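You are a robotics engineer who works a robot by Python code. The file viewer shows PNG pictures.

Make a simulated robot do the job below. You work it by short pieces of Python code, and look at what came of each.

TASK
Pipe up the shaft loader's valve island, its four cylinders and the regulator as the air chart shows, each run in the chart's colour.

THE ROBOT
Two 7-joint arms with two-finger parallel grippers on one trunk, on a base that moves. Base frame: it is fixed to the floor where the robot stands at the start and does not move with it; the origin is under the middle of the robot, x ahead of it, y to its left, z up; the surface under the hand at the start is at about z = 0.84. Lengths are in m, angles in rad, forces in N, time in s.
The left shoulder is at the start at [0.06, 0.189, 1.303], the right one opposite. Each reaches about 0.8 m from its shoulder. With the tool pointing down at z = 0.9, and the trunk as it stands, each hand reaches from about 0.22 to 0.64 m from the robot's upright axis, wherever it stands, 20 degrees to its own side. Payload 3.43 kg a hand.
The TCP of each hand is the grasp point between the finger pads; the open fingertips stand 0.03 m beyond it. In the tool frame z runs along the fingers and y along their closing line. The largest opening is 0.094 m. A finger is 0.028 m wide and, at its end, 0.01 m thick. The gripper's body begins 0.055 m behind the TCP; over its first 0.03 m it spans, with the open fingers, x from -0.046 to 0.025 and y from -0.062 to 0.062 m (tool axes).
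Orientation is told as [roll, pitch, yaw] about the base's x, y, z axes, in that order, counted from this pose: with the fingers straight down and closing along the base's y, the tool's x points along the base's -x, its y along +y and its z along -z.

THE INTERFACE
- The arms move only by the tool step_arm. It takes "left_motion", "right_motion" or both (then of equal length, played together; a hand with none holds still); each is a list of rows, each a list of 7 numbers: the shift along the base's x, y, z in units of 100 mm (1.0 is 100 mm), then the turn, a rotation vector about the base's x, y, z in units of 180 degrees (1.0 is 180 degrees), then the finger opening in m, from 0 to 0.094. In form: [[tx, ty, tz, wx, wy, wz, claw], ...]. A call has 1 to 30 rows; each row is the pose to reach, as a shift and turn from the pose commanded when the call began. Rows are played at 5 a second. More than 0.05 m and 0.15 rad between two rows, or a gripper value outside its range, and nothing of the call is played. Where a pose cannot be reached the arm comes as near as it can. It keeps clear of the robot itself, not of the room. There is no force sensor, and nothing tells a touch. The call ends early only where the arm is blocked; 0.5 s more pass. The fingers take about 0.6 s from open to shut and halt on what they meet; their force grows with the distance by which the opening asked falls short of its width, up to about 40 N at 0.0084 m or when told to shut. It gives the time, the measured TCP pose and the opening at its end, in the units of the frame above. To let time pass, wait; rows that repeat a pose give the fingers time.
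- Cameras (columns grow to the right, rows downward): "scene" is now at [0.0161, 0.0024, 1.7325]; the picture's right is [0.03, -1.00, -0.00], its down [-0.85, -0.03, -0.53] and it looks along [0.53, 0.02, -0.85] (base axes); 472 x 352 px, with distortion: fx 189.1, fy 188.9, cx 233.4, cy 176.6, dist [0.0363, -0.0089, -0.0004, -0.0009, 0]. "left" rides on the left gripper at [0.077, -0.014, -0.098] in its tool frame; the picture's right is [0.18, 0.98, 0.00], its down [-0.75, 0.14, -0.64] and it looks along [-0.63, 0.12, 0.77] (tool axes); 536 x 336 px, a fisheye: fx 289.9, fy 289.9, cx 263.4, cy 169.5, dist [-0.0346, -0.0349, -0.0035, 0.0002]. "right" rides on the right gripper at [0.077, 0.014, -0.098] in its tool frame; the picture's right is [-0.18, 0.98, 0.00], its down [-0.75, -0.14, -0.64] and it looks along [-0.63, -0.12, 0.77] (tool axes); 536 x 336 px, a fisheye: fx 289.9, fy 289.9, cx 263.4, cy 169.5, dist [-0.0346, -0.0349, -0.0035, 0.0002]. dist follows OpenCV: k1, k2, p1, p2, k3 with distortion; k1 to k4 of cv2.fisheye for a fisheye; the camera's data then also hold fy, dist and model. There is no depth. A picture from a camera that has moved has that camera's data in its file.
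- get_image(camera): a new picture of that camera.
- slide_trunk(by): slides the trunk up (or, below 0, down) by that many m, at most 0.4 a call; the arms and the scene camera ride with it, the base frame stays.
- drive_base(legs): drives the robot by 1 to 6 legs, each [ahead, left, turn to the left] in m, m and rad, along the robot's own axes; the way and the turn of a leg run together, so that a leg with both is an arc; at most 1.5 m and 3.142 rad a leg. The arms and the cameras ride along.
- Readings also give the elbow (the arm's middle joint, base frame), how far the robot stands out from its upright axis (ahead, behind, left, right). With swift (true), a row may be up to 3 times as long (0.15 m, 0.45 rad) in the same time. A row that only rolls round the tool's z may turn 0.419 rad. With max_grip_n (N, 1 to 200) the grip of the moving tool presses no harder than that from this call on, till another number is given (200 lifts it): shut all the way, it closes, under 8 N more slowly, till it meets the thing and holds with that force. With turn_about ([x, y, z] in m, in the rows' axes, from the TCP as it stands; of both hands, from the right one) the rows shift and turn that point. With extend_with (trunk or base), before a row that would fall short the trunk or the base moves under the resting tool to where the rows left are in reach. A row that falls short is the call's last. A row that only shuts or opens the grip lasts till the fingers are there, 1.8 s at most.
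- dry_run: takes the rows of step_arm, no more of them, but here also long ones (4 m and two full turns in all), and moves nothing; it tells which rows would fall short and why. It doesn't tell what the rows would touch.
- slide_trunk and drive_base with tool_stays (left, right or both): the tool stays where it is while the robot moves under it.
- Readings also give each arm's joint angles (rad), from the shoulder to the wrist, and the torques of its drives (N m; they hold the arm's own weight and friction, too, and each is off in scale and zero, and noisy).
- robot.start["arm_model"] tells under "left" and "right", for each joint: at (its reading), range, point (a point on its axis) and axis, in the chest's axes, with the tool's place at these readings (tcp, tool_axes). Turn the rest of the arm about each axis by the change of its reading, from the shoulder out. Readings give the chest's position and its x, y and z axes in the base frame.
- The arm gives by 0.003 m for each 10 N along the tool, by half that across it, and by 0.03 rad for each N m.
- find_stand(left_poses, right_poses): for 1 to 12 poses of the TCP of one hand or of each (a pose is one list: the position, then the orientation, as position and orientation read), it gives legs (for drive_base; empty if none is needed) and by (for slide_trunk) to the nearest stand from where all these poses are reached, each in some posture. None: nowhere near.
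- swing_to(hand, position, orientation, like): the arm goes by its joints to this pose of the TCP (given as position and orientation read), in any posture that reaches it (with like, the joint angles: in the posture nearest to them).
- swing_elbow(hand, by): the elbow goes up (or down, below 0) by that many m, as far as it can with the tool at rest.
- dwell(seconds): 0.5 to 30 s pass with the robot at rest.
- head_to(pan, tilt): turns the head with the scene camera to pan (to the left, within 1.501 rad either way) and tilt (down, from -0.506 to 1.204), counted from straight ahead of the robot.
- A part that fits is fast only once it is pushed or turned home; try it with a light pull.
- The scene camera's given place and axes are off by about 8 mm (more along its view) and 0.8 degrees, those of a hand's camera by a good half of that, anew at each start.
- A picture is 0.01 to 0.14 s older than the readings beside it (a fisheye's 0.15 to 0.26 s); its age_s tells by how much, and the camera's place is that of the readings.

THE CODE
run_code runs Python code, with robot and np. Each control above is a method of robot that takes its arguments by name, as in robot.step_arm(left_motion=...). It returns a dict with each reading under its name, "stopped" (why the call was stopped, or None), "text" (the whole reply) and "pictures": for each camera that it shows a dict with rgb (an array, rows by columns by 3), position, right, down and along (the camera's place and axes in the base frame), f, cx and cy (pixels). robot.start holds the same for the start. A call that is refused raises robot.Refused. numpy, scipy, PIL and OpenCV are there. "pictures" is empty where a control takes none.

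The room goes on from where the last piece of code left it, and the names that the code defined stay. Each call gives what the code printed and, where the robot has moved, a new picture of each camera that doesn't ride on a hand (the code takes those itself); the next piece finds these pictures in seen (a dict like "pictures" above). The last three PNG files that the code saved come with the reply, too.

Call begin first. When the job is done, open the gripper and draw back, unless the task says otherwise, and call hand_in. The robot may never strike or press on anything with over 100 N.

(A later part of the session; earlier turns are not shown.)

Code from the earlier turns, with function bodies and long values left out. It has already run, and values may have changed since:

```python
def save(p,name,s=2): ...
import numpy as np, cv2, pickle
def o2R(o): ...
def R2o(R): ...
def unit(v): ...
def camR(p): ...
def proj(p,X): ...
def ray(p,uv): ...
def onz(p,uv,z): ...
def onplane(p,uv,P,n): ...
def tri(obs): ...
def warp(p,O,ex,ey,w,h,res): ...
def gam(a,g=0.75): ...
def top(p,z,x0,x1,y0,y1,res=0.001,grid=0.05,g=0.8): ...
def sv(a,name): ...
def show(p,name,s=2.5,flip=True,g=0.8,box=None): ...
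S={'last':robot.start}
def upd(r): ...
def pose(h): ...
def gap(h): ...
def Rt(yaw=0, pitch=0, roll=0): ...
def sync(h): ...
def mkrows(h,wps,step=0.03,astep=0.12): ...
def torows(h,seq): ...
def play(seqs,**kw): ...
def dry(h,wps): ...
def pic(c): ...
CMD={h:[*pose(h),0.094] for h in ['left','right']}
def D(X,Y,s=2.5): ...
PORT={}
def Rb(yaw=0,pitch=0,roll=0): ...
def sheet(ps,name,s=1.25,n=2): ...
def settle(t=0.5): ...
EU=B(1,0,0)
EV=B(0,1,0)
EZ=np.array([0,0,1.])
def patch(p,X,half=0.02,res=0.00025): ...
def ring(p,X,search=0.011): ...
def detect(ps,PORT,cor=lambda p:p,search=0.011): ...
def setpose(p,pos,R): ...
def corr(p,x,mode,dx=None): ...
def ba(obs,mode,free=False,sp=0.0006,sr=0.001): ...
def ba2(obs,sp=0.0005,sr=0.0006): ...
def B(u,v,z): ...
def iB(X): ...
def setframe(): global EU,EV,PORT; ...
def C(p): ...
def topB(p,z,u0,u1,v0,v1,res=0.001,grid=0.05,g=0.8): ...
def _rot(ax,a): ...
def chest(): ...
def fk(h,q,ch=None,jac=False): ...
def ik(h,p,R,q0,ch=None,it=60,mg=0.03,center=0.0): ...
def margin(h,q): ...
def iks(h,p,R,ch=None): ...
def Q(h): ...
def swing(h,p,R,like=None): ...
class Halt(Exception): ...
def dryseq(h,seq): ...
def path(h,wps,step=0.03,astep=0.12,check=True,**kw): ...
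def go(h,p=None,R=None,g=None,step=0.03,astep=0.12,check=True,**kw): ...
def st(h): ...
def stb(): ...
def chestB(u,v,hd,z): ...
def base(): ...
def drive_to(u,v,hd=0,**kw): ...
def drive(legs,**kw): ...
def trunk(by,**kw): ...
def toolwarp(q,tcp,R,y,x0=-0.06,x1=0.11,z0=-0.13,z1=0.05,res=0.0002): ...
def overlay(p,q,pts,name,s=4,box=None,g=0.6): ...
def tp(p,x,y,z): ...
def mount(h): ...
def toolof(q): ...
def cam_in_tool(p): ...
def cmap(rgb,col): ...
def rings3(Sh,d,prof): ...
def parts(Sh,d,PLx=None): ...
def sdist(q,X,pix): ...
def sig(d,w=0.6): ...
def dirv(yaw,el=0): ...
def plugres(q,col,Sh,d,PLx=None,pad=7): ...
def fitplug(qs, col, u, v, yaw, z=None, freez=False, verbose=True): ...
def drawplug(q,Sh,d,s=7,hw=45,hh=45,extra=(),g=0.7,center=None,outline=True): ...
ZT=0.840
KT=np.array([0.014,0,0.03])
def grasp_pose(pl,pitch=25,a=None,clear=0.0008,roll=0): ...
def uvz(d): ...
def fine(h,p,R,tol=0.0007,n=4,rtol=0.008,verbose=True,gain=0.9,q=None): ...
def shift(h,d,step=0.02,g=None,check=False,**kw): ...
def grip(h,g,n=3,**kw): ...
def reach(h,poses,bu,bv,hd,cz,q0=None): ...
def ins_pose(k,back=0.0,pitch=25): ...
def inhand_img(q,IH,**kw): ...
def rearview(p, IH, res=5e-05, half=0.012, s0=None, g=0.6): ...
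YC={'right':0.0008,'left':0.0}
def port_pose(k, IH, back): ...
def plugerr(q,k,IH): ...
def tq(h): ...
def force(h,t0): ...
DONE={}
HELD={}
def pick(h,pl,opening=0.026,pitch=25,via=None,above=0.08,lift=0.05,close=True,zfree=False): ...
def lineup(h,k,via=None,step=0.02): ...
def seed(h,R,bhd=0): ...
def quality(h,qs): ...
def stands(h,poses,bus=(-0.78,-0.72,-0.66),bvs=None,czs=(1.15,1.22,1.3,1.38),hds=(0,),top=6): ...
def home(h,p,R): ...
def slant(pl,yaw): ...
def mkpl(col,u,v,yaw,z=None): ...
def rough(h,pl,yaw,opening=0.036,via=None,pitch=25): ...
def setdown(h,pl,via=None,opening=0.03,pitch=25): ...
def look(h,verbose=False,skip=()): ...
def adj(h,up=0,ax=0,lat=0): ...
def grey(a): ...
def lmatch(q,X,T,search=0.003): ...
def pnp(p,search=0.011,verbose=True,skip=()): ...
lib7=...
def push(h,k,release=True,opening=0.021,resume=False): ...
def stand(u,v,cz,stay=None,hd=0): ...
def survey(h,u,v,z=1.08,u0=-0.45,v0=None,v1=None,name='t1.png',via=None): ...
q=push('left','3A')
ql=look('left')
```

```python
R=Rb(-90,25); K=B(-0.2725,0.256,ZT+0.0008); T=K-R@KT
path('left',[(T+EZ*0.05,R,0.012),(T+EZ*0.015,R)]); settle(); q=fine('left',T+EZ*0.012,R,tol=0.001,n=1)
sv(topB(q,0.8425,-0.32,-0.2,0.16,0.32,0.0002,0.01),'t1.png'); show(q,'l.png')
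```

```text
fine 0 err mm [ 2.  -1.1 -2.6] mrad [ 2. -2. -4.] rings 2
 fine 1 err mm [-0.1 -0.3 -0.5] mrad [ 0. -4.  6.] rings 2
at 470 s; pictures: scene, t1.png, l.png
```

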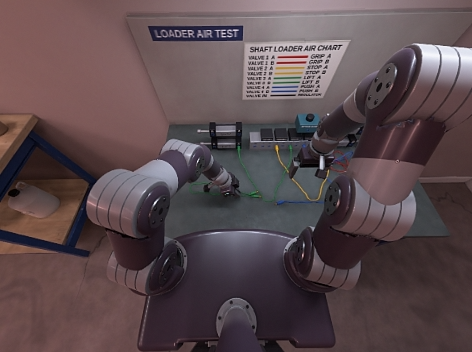

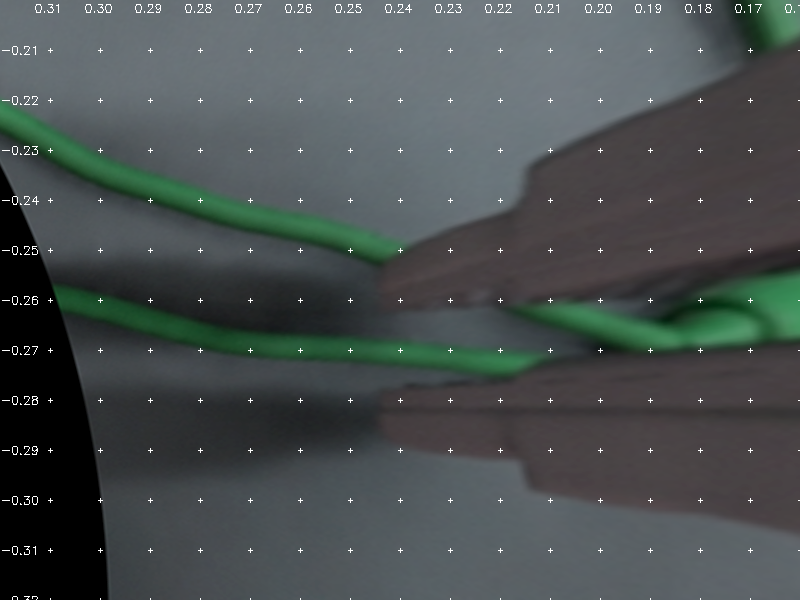

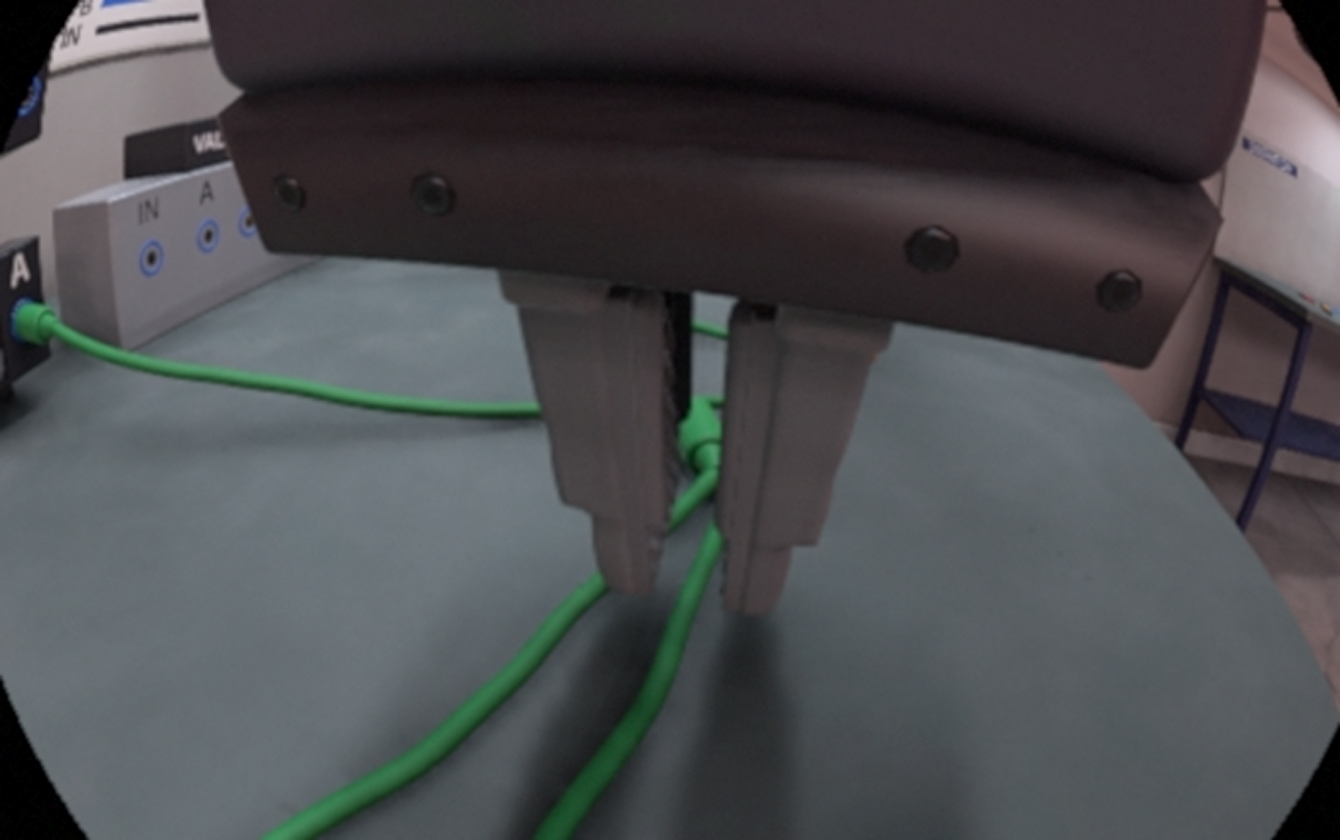

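```python
shift('left',-EZ*0.011,step=0.006); settle(); q=fine('left',T,R,tol=0.0008,n=1)
path('left',[(CMD['left'][0]-EU*0.035,None),(CMD['left'][0]-EU*0.055-EV*0.03,None),(CMD['left'][0]-EU*0.058-EV*0.05,None)],step=0.008)
grip('left',0.02,2); shift('left',EZ*0.06,g=0.02); grip('left',0.07,2); settle(); ql=look('left'); show(ql,'l.png')
sv(topB(ql,0.847,-0.37,-0.2,0.06,0.26,0.0002,0.01),'t1.png')
```

```text
fine 0 err mm [-0.6 -0.1 -1.3] mrad [ 1. -4.  7.] rings 2
 fine 1 err mm [-0.6  0.3 -0. ] mrad [ 1.  5. -3.] rings 2
at 478 s; pictures: scene, l.png, t1.png
```

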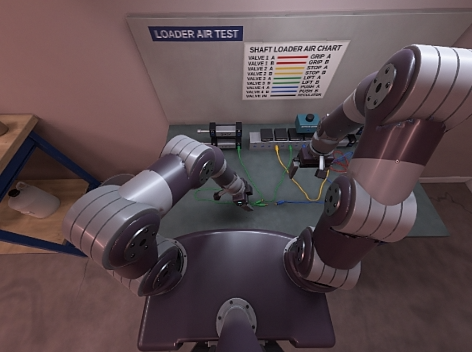

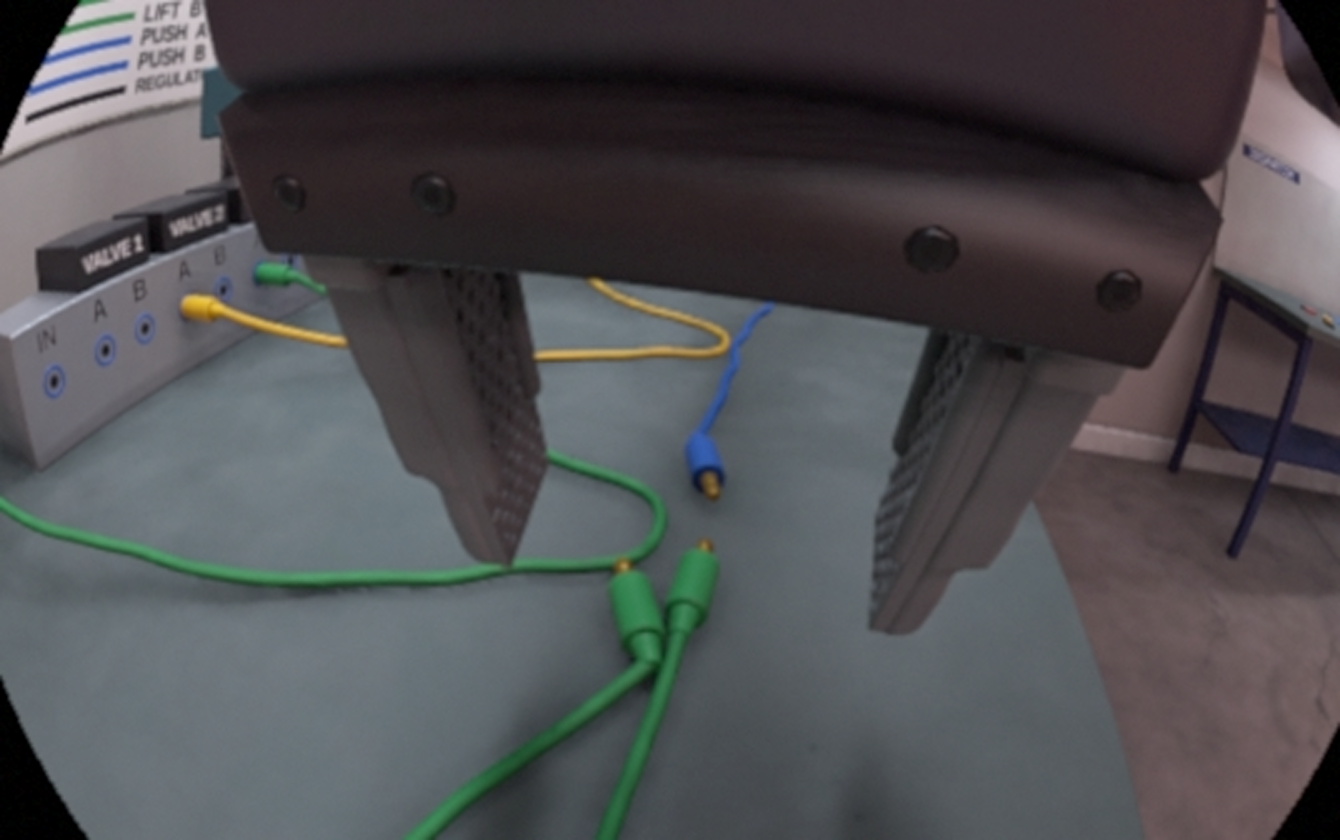

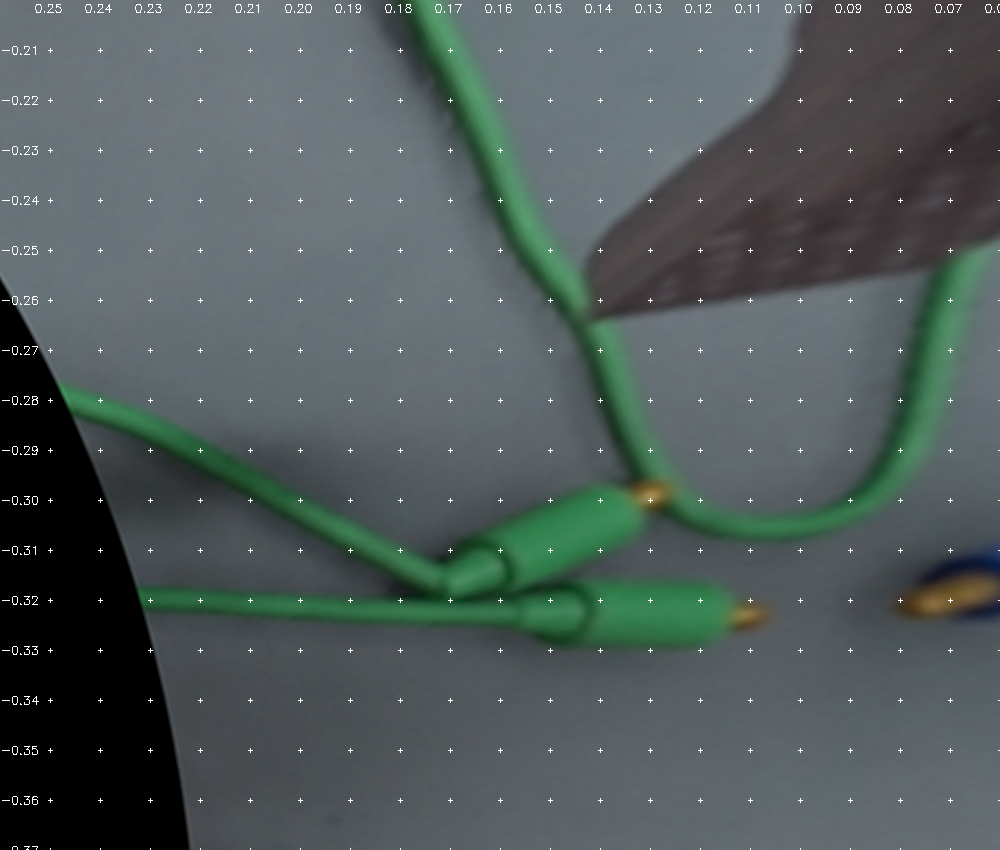

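```python
a1=drawplug(ql,B(-0.317,0.165,0.846),-EV,s=9,hw=40,hh=40,outline=False)
go('left',B(-0.30,0.16,0.92),Rb(-20,10),0.08); settle(); q2=look('left'); show(q2,'l.png')
a2=drawplug(q2,B(-0.317,0.16,0.846),-EV,s=9,hw=40,hh=40,outline=False)
sv(np.hstack([a1,a2]),'p.png')
ql=survey('left',-0.36,0.33,1.05)
```

```text
Traceback (most recent call last):
  File "code66", line 6, in <module>
    ql=survey('left',-0.36,0.33,1.05)
  File "code59", line 5, in survey
    path(h,via+[(B(u,v,z),Rb(0,0),0.094)]); settle(); q=look(h)
    ~~~~^^^^^^^^^^^^^^^^^^^^^^^^^^^^^^^^^^
Halt: left hand would fall short: row 6, 7, 8 (row 6: joint 5 at its end (1 is at the shoulder); short by 0.017 m and 0.035 rad; another posture of the arm reaches the last pose; with extend_with the robot looks for a place from which the rows are in reach)
at 482 s; pictures: scene, l.png, p.png
```

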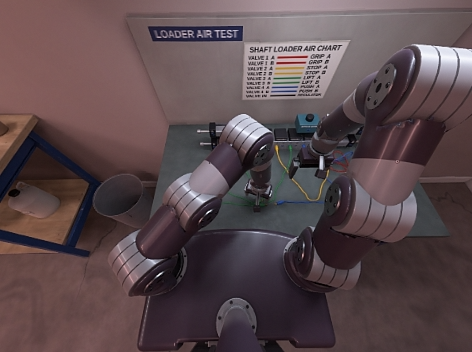

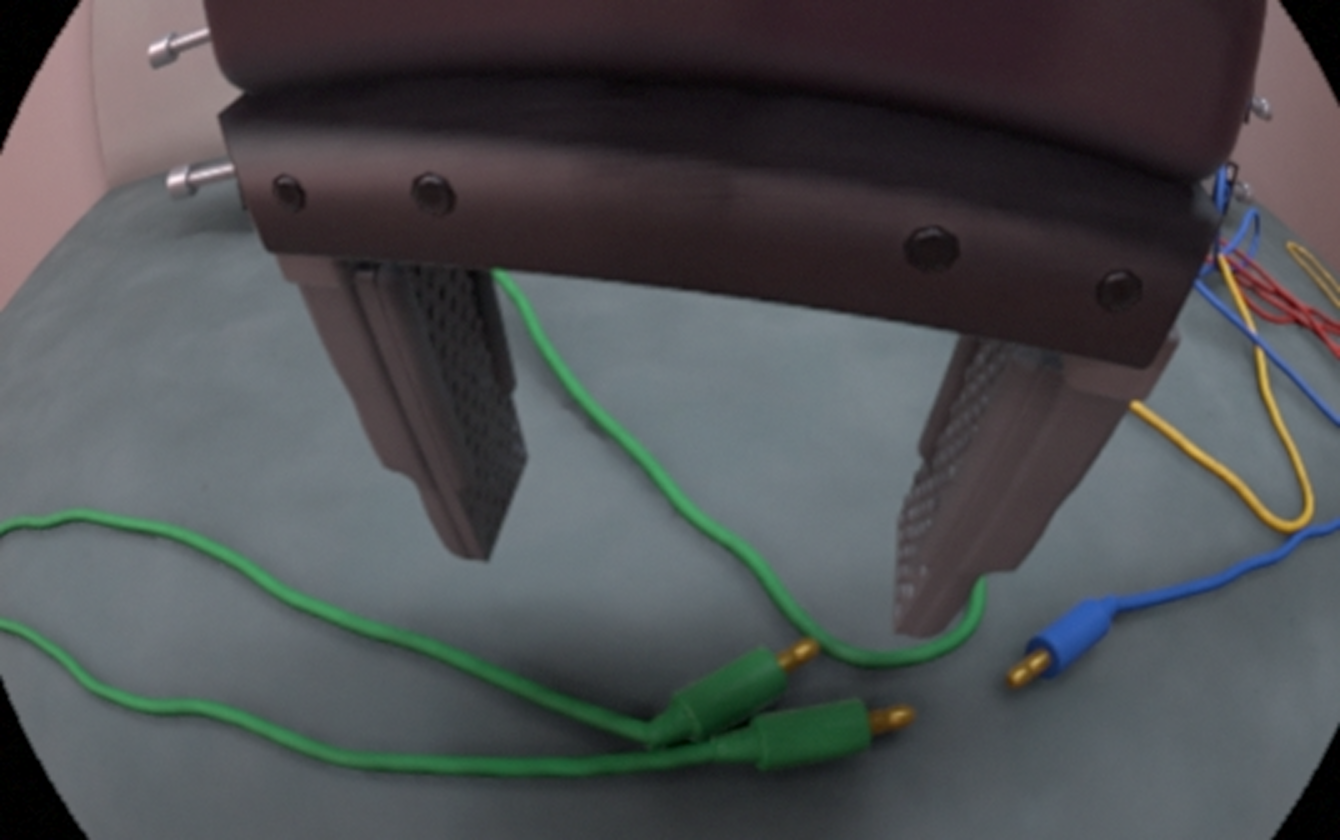

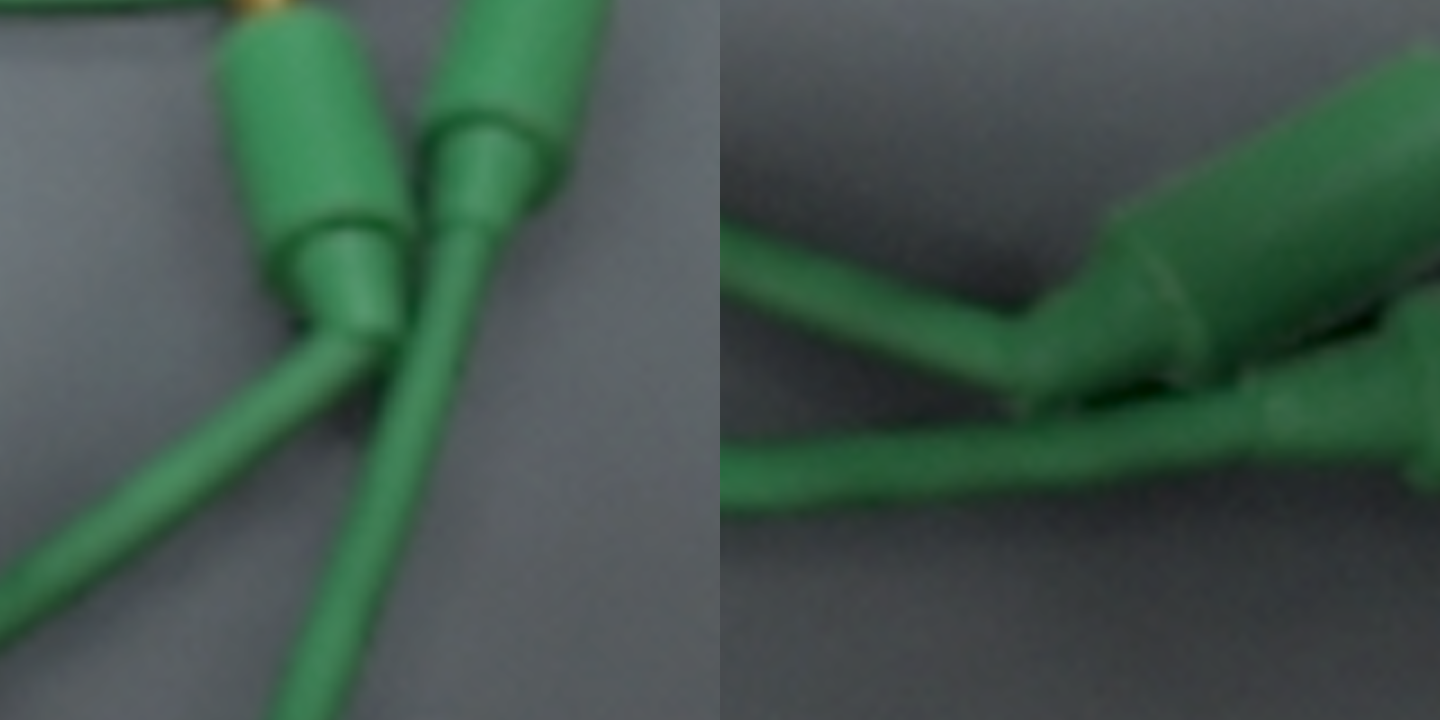

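```python
shift('left',EZ*0.09); home('left',B(-0.28,0.24,1.0),Rb(-90,20))
R=Rb(-113,22); K=B(-0.2905,0.224,ZT+0.0005); T=K-R@(KT+np.array([0,YC['left'],0]))
path('left',[(T+EZ*0.05,R,0.013),(T+EZ*0.015,R)]); settle(); q=fine('left',T+EZ*0.012,R,tol=0.001,n=1)
sv(topB(q,0.8425,-0.35,-0.23,0.14,0.30,0.0002,0.01),'t1.png'); show(q,'l.png')
```

```text
left uvz [-0.2798  0.2386  1.0006] yaw -89.9 pitch 20.2 roll -0.1 gap 0.0802 err [-0.3 -1.4  0.6] q [-0.43, 0.45, 0.59, 1.76, 1.04, 0.37, -2.12] t 485.4
 fine 0 err mm [ 0.  -1.2 -2.7] mrad [ 0.  2. -2.] rings 0
 fine 1 err mm [ 0.7 -0.7 -0.8] mrad [ 1.  2. -2.] rings 0
at 489 s; pictures: scene, t1.png, l.png
```

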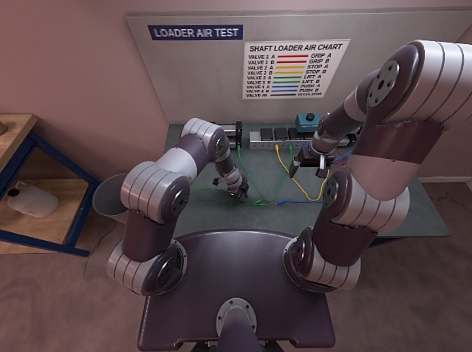

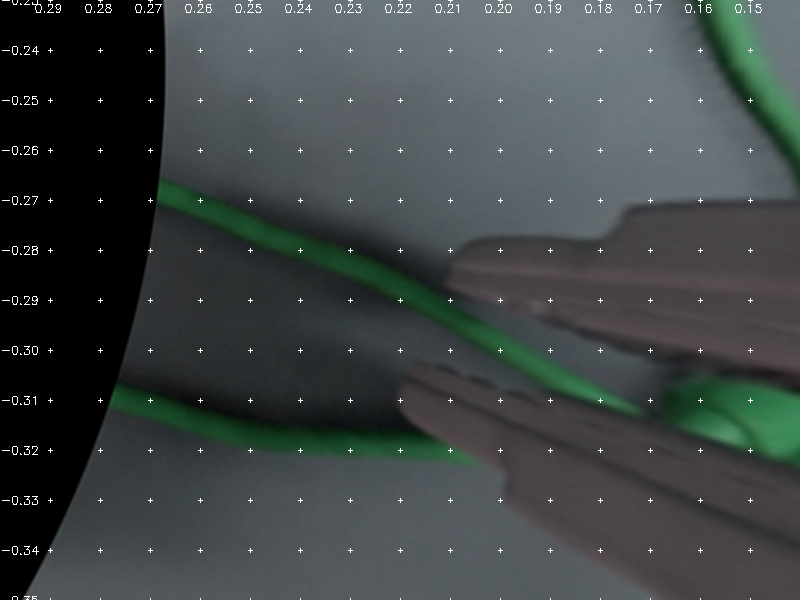

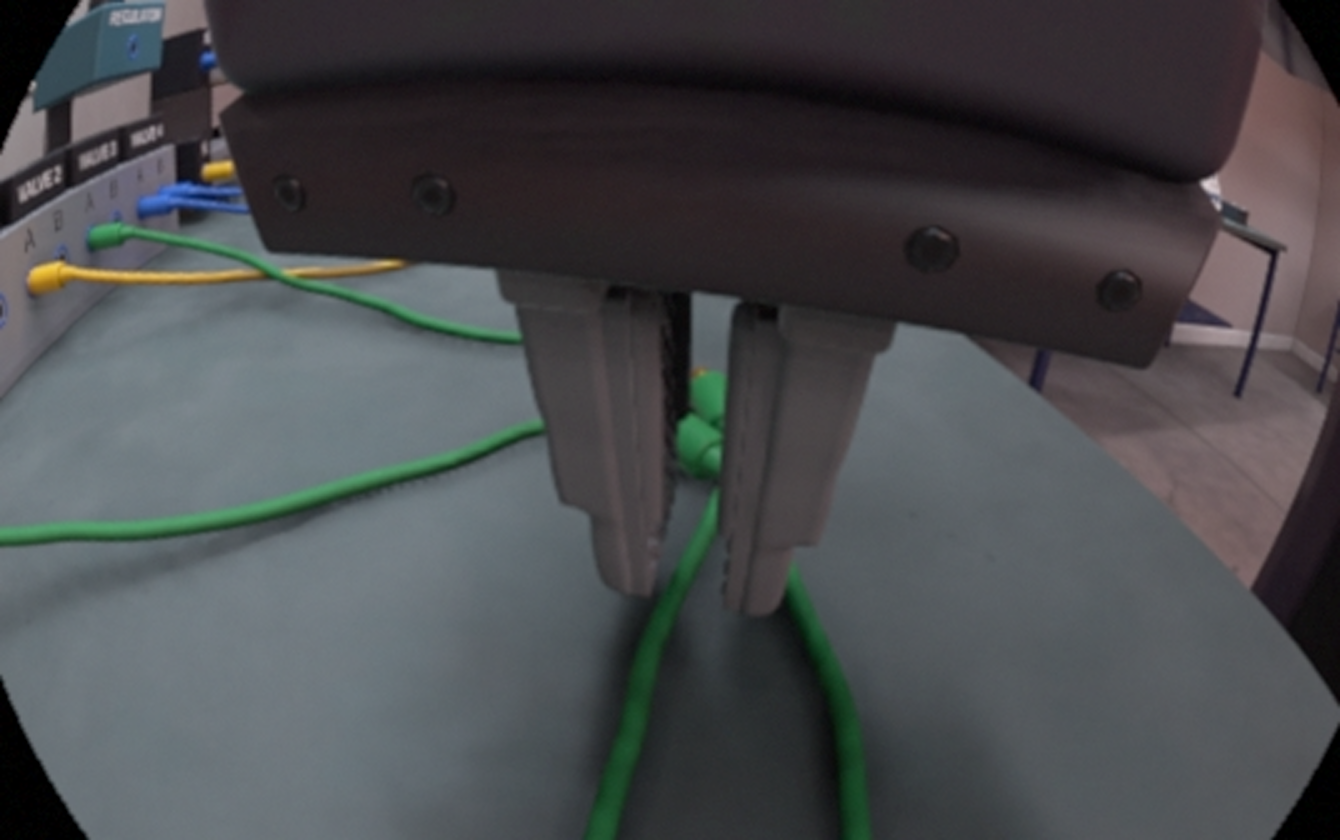

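```python
T=T+EU*0.0038
shift('left',EU*0.0038); shift('left',-EZ*0.011,step=0.006); settle(); q=fine('left',T,R,tol=0.0008,n=1)
print(grip('left',0.002,4))
shift('left',EZ*0.004)
R2=Rb(-80,22); T2=B(-0.17,0.37,ZT+0.004)-R2@KT
path('left',[(CMD['left'][0]+EU*0.025+EV*0.05,None),(T2,R2)],step=0.012,astep=0.06); settle(); print(gap('left'))
shift('left',-EZ*0.002); grip('left',0.02,3); shift('left',EZ*0.07); grip('left',0.08,2); settle(1); ql=look('left'); show(ql,'l.png'); st('left')
sv(topB(ql,0.847,-0.40,-0.05,0.05,0.45,0.0004,0.02),'t1.png')
```

```text
fine 0 err mm [ 0.  -0.4 -1.2] mrad [-1. -2.  4.] rings 0
 fine 1 err mm [-0.3  0.  -0.6] mrad [-1. -2.  3.] rings 0
0.0045
0.0045
left uvz [-0.1686  0.3693  0.9461] yaw -79.9 pitch 21.8 roll -0.1 gap 0.0796 err [1.4 0.7 1. ] q [-0.02, 0.76, 0.54, 1.42, 0.86, 0.5, -2.15] t 502.6
at 503 s; pictures: scene, l.png, t1.png
```

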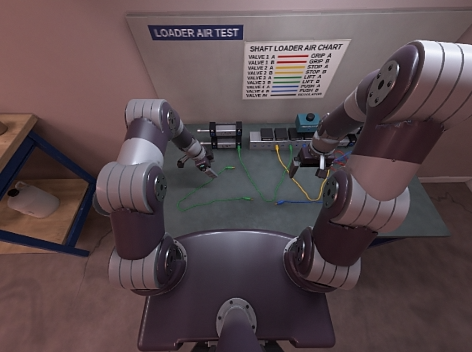

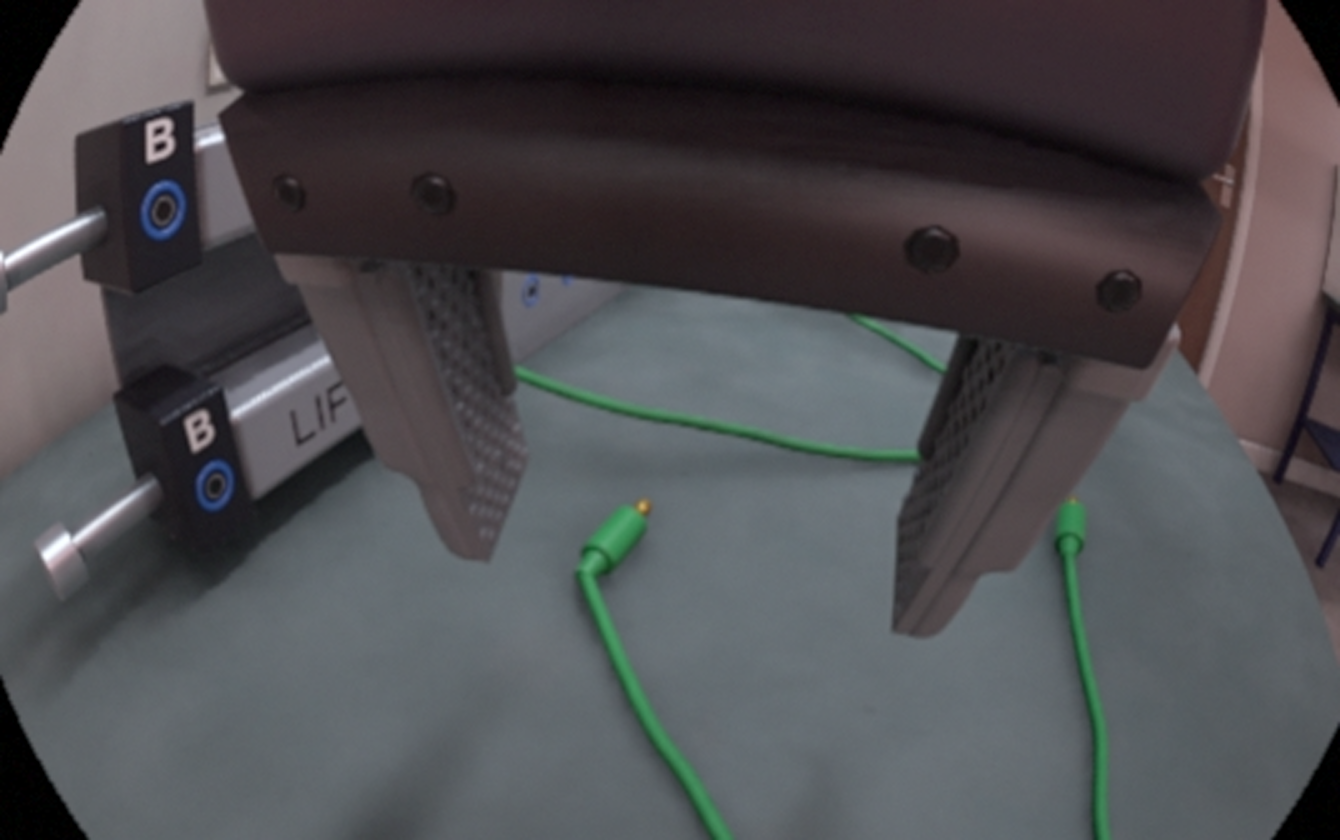

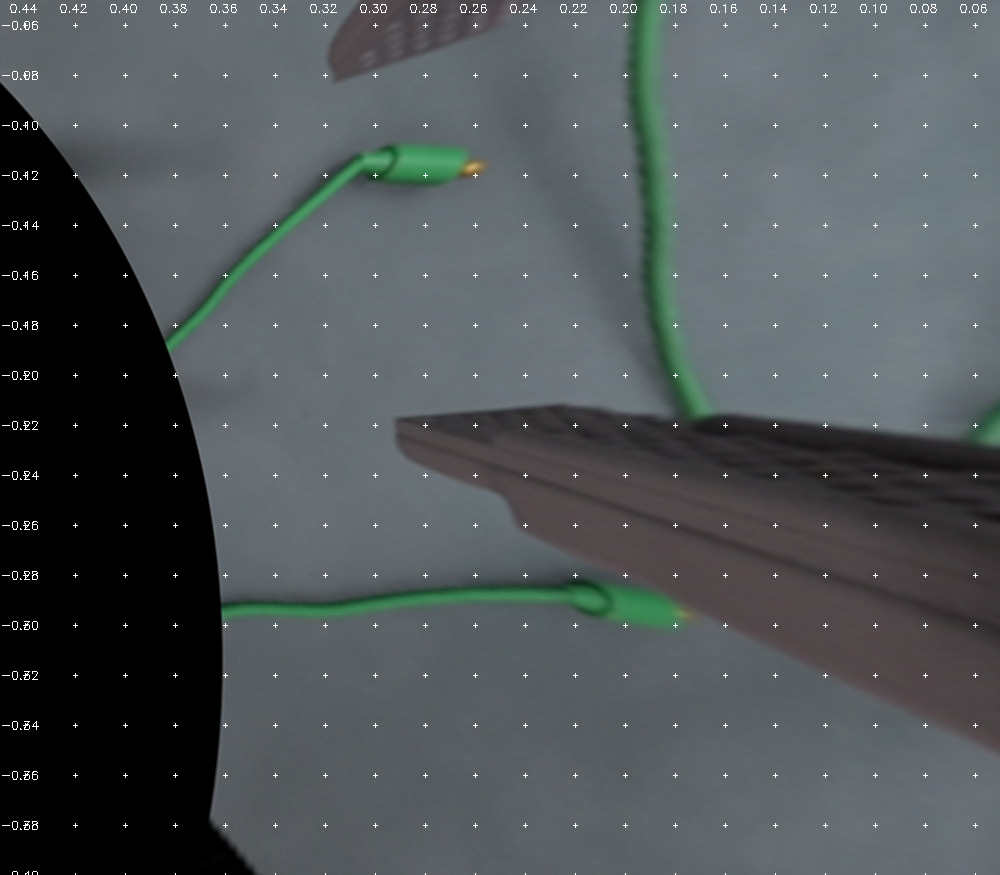

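```python
g2a=fitplug(ql,'green',-0.116,0.267,-95); gp=grasp_pose(g2a)
o=stands('left',[gp,(gp[0]+EZ*0.06,gp[1])],bvs=(0.18,0.26),bus=(-0.63,-0.66),czs=(1.2,1.25,1.3),top=5)
q=pick('left',g2a,opening=0.026,above=0.06); st('left')
```

```text
green plug u -0.1164 v 0.2716 yaw -91.9 z 0.8470 el 0.0 rms 0.089
m 0.32 u -0.63 v 0.26 hd 0 cz 1.25 [[-0.14, 1.16, 0.4, 1.09, 0.82, 0.61, -2.18], [-0.14, 0.99, 0.39, 1.23, 0.78, 0.64, -2.13]]
m 0.31 u -0.63 v 0.26 hd 0 cz 1.30 [[-0.14, 1.33, 0.37, 0.96, 0.84, 0.6, -2.2], [-0.14, 1.13, 0.4, 1.12, 0.82, 0.61, -2.17]]
m 0.30 u -0.63 v 0.18 hd 0 cz 1.30 [[0.04, 1.33, 0.36, 1.0, 0.78, 0.65, -2.31], [0.04, 1.13, 0.39, 1.15, 0.76, 0.66, -2.29]]
m 0.28 u -0.63 v 0.26 hd 0 cz 1.20 [[-0.14, 1.02, 0.39, 1.21, 0.79, 0.63, -2.14], [-0.14, 0.88, 0.34, 1.33, 0.73, 0.68, -2.06]]
m 0.27 u -0.63 v 0.18 hd 0 cz 1.25 [[0.04, 1.16, 0.39, 1.13, 0.76, 0.65, -2.3], [0.04, 0.99, 0.37, 1.27, 0.73, 0.69, -2.25]]
green plug u -0.1162 v 0.2712 yaw -92.6 z 0.8470 el 0.0 rms 0.081
green plug u -0.1145 v 0.2731 yaw -92.3 z 0.8470 el 0.0 rms 0.107
green plug u -0.1145 v 0.2731 yaw -92.3 z 0.8470 el 0.0 rms 0.107
in tool before closing [-13.1  -0.6  36.5] [-0.905  0.003  0.425]
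gap 0.0127
gap 0.0127
left uvz [-0.1116  0.2993  0.9255] yaw -92.4 pitch 24.5 roll -0.3 gap 0.0127 err [0.9 0.  0.4] q [-0.14, 1.08, 0.35, 1.06, 0.67, 0.73, -2.0] t 509.2
at 509 s; pictures: scene, pick.png
```

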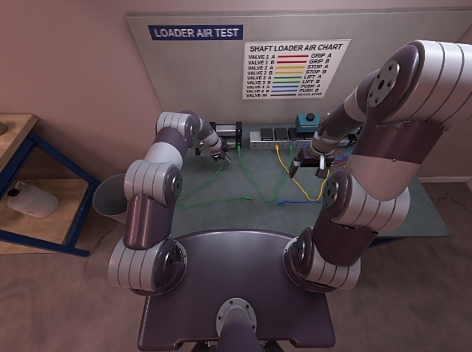

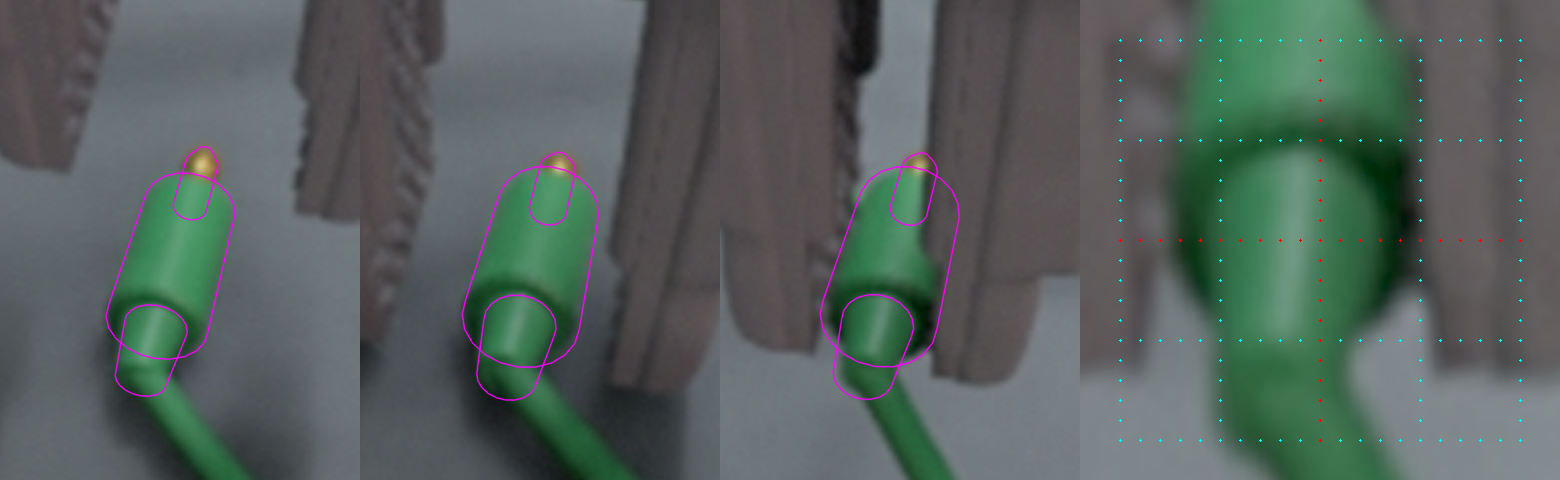

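```python
YC['left']=0.0014; HELD['left']['Sh'][1]=YC['left']
path('left',[(B(-0.14,0.34,0.95),Rb(-45,12)),(B(-0.13,0.365,0.95),Rb(0,12))],step=0.02,astep=0.1)
stand(-0.71,0.24,1.18,'left'); st('left')
q=lineup('left','LB')
q=push('left','LB'); show(q,'l.png')
```

```text
base uv [-0.709  0.239] heading 0.3 chest z 1.2438 stands out [0.611, 0.26, 0.262, 0.326]
left uvz [-0.1295  0.3664  0.9513] yaw -0.0 pitch 12.1 roll -0.2 gap 0.0127 err [0. 0. 0.] q [-0.14, 0.88, 0.14, 1.41, -0.05, 0.5, 0.18] t 516.4
left uvz [-0.0449  0.3653  0.9054] yaw -0.0 pitch 25.1 roll 0.0 gap 0.0127 err [ 0.1 -0.6 -2.9] q [-0.13, 1.14, 0.11, 1.12, -0.16, 0.34, 0.27] t 520.6
lined up LB [-3.2  0.3 -0.3] rings 3
  cmd -14.2 shoulder [-14.5   0.2   0. ] F [-0.  -0.3 -0.3] gap 0.0127 marks 3
  cmd -11.2 shoulder [-14.1   0.2  -0.1] F [ 3.4 -0.6 -1.9] gap 0.0127 marks 3
  cmd -8.2 shoulder [-10.6  -0.2  -0.6] F [ 4.5 -0.3 -0.9] gap 0.0127 marks 3
  cmd -4.2 shoulder [-8.4 -0.2 -0.6] F [ 6.1  1.2 -1.3] gap 0.0127 marks 3
  cmd 0.8 shoulder [-6.5 -0.2 -0.5] F [12.9  1.5 -2. ] gap 0.0127 marks 3
  cmd 5.8 shoulder [-1.8 -0.4 -0.6] F [15.5  1.5 -0.4] gap 0.0127 marks 2
  cmd 8.8 shoulder [-1.6 -0.3 -0.5] F [22.1  1.5 -3.2] gap 0.0127 marks 2
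  cmd 11.8 shoulder [-2.6  0.6 -0.2] F [28.3 -0.2 -3.4] gap 0.0127 marks 1
Traceback (most recent call last):
  File "code70", line 6, in <module>
    q=push('left','LB'); show(q,'l.png')
Halt: plug does not go in
at 531 s; pictures: scene, push.png
```

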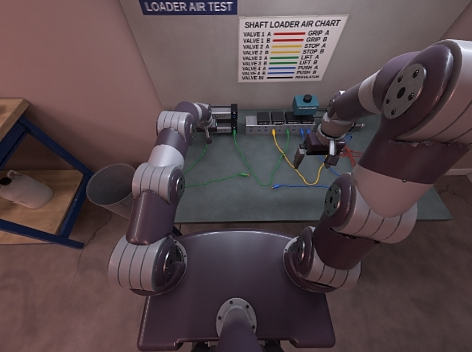

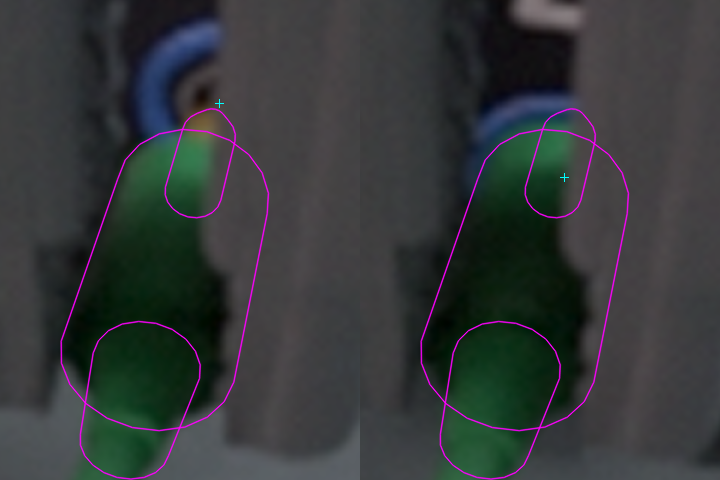

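```python
def finish(h,k,lead,opening=0.021):
    IH=HELD[h]
    shift(h,-EU*lead,step=0.003); settle(); q=look(h); e1=plugerr(q,k,IH)[0]; print(np.round(e1,1),np.round(force(h,S['t0']),1),q['nring'])
    shift(h,-EU*0.002,step=0.003); settle(); q=look(h); e2=plugerr(q,k,IH)[0]; print(np.round(e2,1),np.round(force(h,S['t0']),1),q['nring'])
    shift(h,EU*0.002,step=0.003); settle()
    grip(h,opening,3); shift(h,-EU*0.015+EZ*0.035,step=0.012); settle(); q=look(h,True)
    sv(np.hstack([drawplug(q,PORT[k],EU,s=6,hw=30,hh=40),drawplug(q,PORT[k],EU,s=6,hw=30,hh=40,outline=False)]),'push.png')
    DONE[k]=IH['col']; HELD.pop(h); return q
q=finish('left','LB',0.0135)
go('left',B(-0.10,0.40,0.97),Rb(-35,25),0.07); settle(); q=look('left',True); show(q,'l.png')
sv(np.hstack([drawplug(q,PORT[k],EU,s=8,hw=45,hh=40) for k in('LB','LA')]),'p.png')
```

```text
[-1.7 -0.4  0.3] [-1.8 -0.8  1.3] 2
[-1.7 -0.4  0.4] [-5.4  0.8  1.3] 2
pnp ['GA', 'lLA', 'lLB', 'lGA'] res 0.21 d uvz mm [ 0.  -0.4  0.1] rot mrad [ 0.6 -0.6 -0.3]
pnp ['lLB'] res 0.01 d uvz mm [-0.4 -0.7 -0.1] rot mrad [-0.1  0.1 -0.2]
at 540 s; pictures: scene, push.png, l.png, p.png
```

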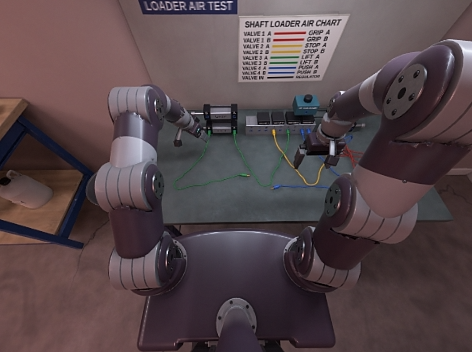

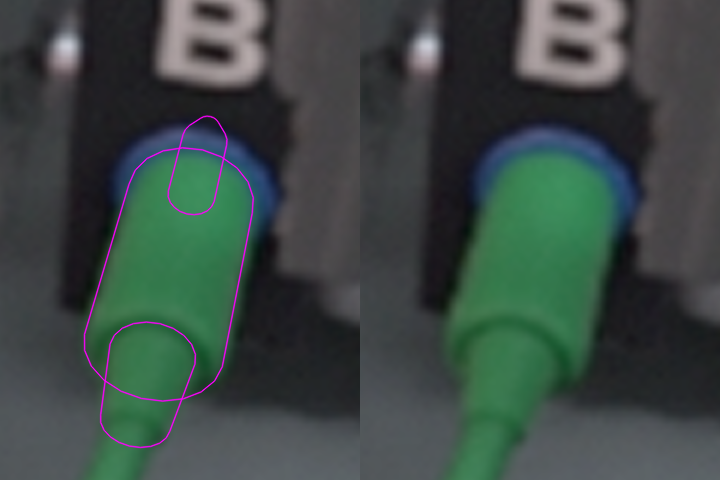

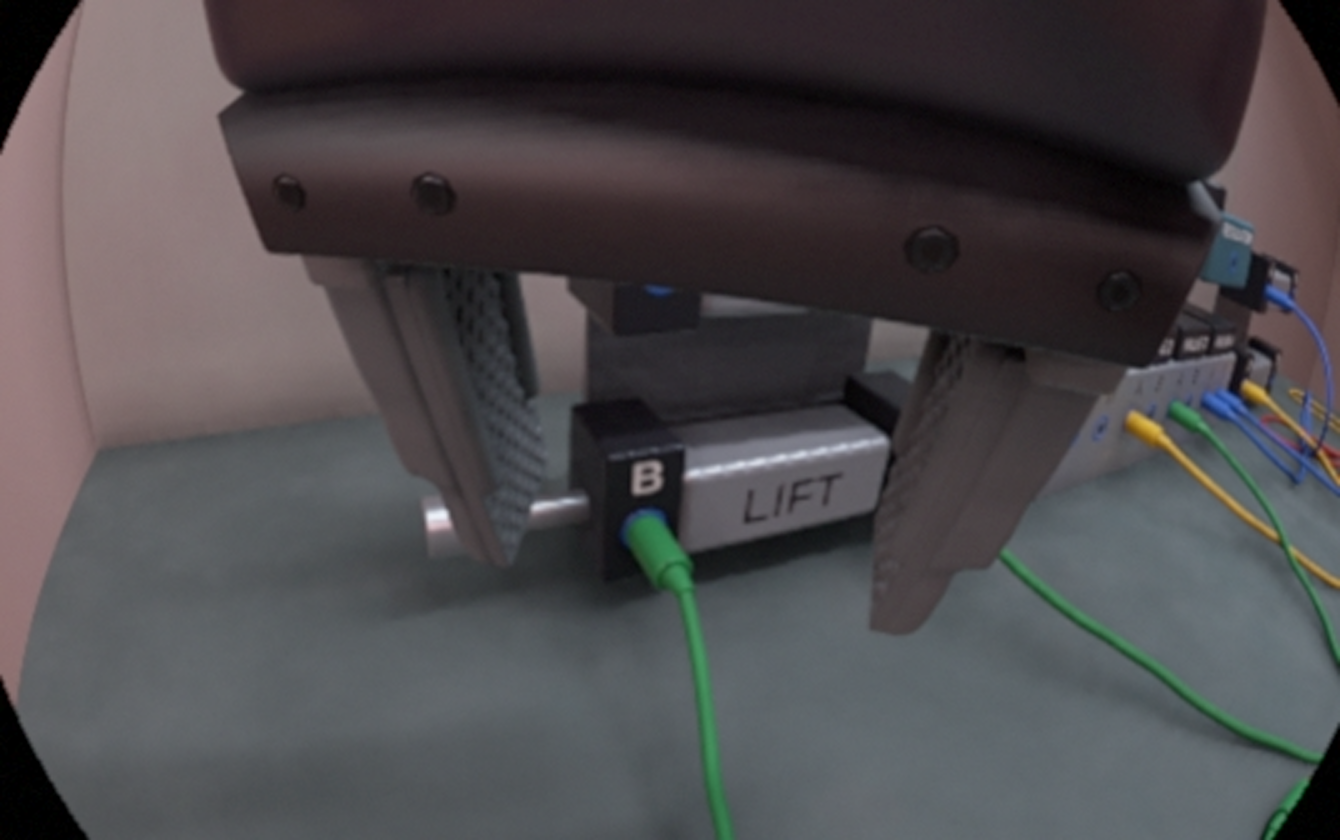

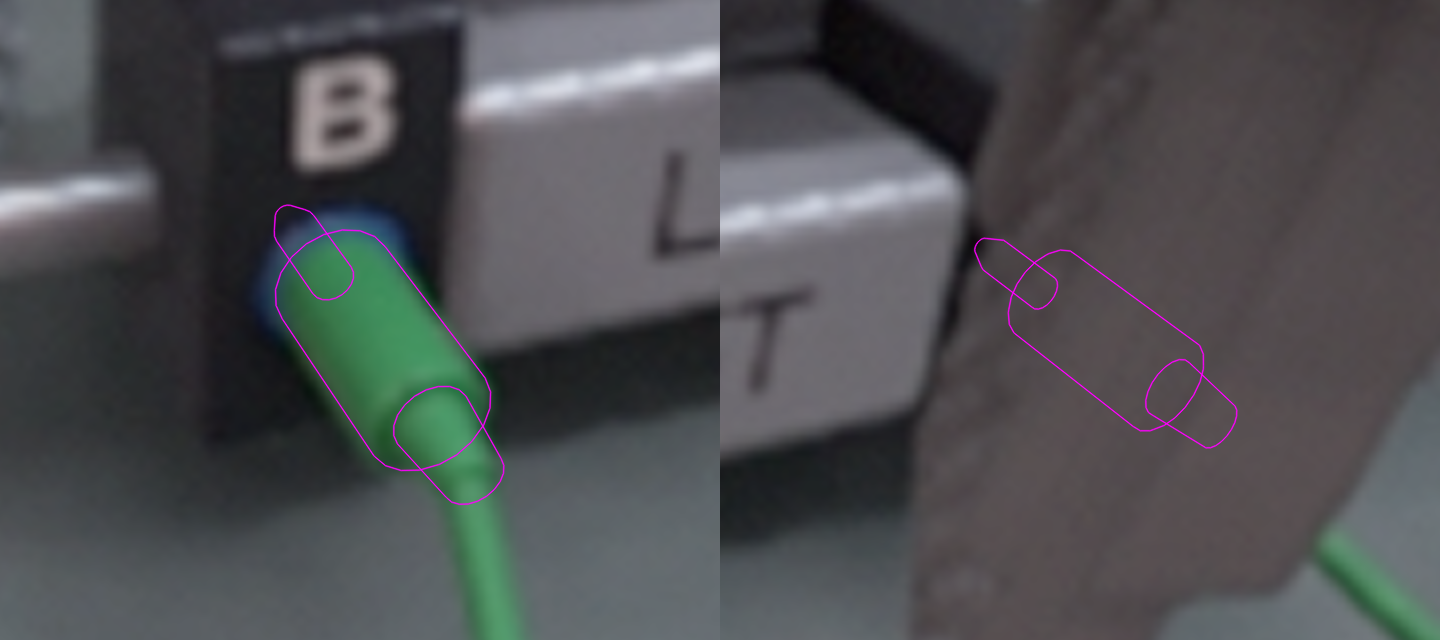

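```python
lib7=lib7.replace("(F[0]>24 and e[0]<-1.6)","(F[0]>24 and e[0]<-2.6)").replace("if e[0]>-1.3 or F[0]>24: break","if e[0]>-1.3 or (e[0]>-2.6 and F[0]>17): break").replace("eh>-1.6","eh>-2.6").replace("    q,e,F=stepu(0.0025)\n","    if F[0]<17: q,e,F=stepu(0.0025)\n")
exec(lib7); open('lib7.py','w').write(lib7)
stand(-0.71,0.24,1.25)
ql=survey('left',-0.36,0.22,1.04)
```

```text
at 545 s; pictures: scene, t1.png
```

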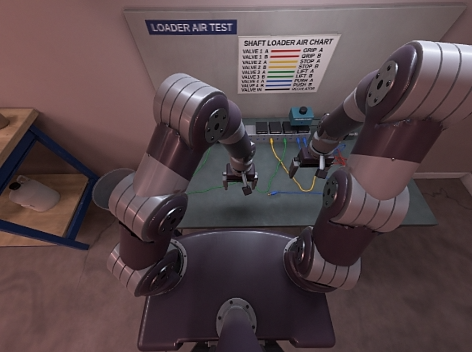

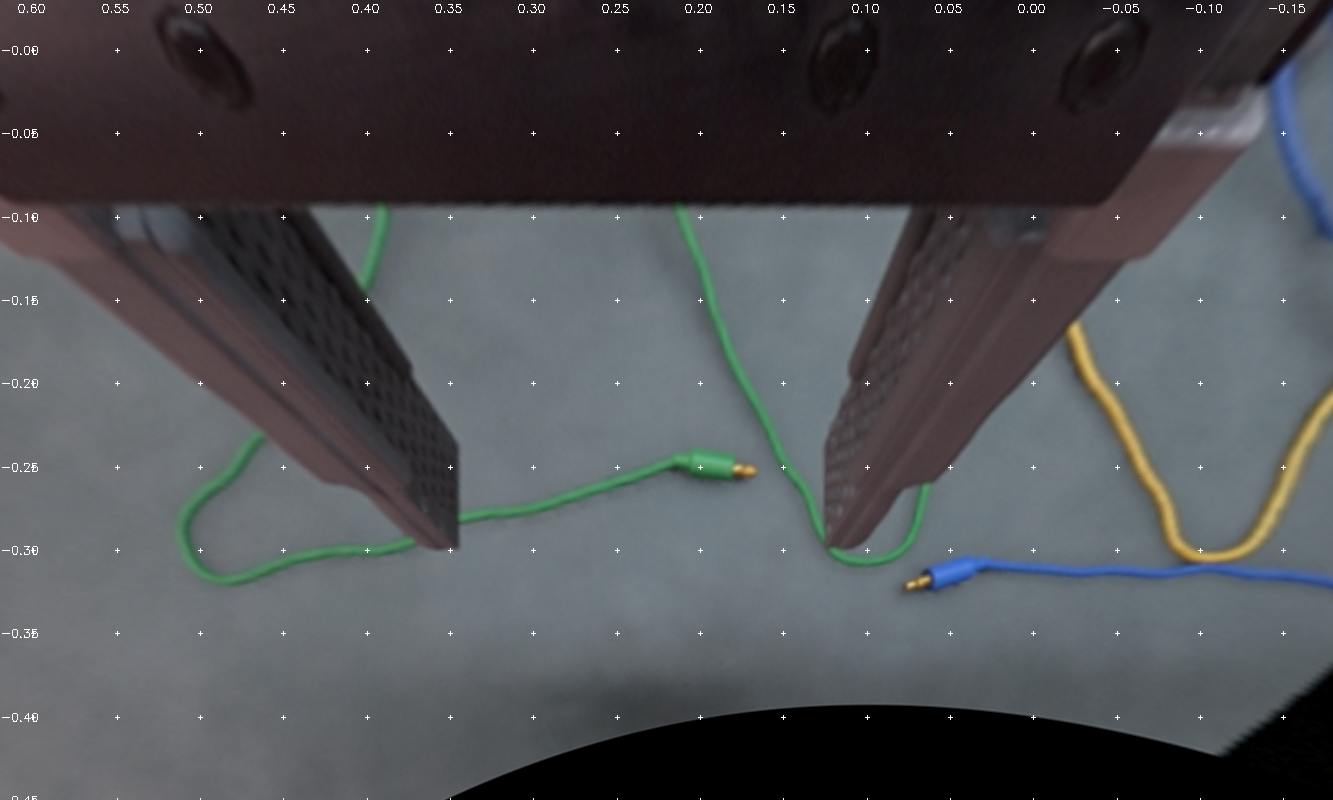

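```python
g2b=fitplug(ql,'green',-0.251,0.18,-99)
stand(-0.70,0.16,1.25)
q=pick('left',g2b,opening=0.03,via=[(B(-0.27,0.24,1.0),Rb(-55,10))]); st('left')
```

```text
green plug u -0.2508 v 0.1805 yaw -98.6 z 0.8470 el 0.0 rms 0.088
base uv [-0.7    0.165] heading -0.2 chest z 1.2468 stands out [0.417, 0.256, 0.279, 0.326]
green plug u -0.2502 v 0.1808 yaw -98.8 z 0.8470 el 0.0 rms 0.071
green plug u -0.2501 v 0.1812 yaw -98.4 z 0.8470 el 0.0 rms 0.080
green plug u -0.2500 v 0.1809 yaw -98.6 z 0.8470 el 0.0 rms 0.080
in tool before closing [-13.8  -0.1  36.4] [-0.906 -0.     0.423]
gap 0.0125
gap 0.0125
left uvz [-0.2445  0.2067  0.9237] yaw -98.5 pitch 24.9 roll -0.2 gap 0.0125 err [ 0.1 -1.1 -0.8] q [-0.14, 0.75, 0.72, 1.26, 0.85, 0.6, -2.34] t 557.1
at 557 s; pictures: scene, pick.png
```

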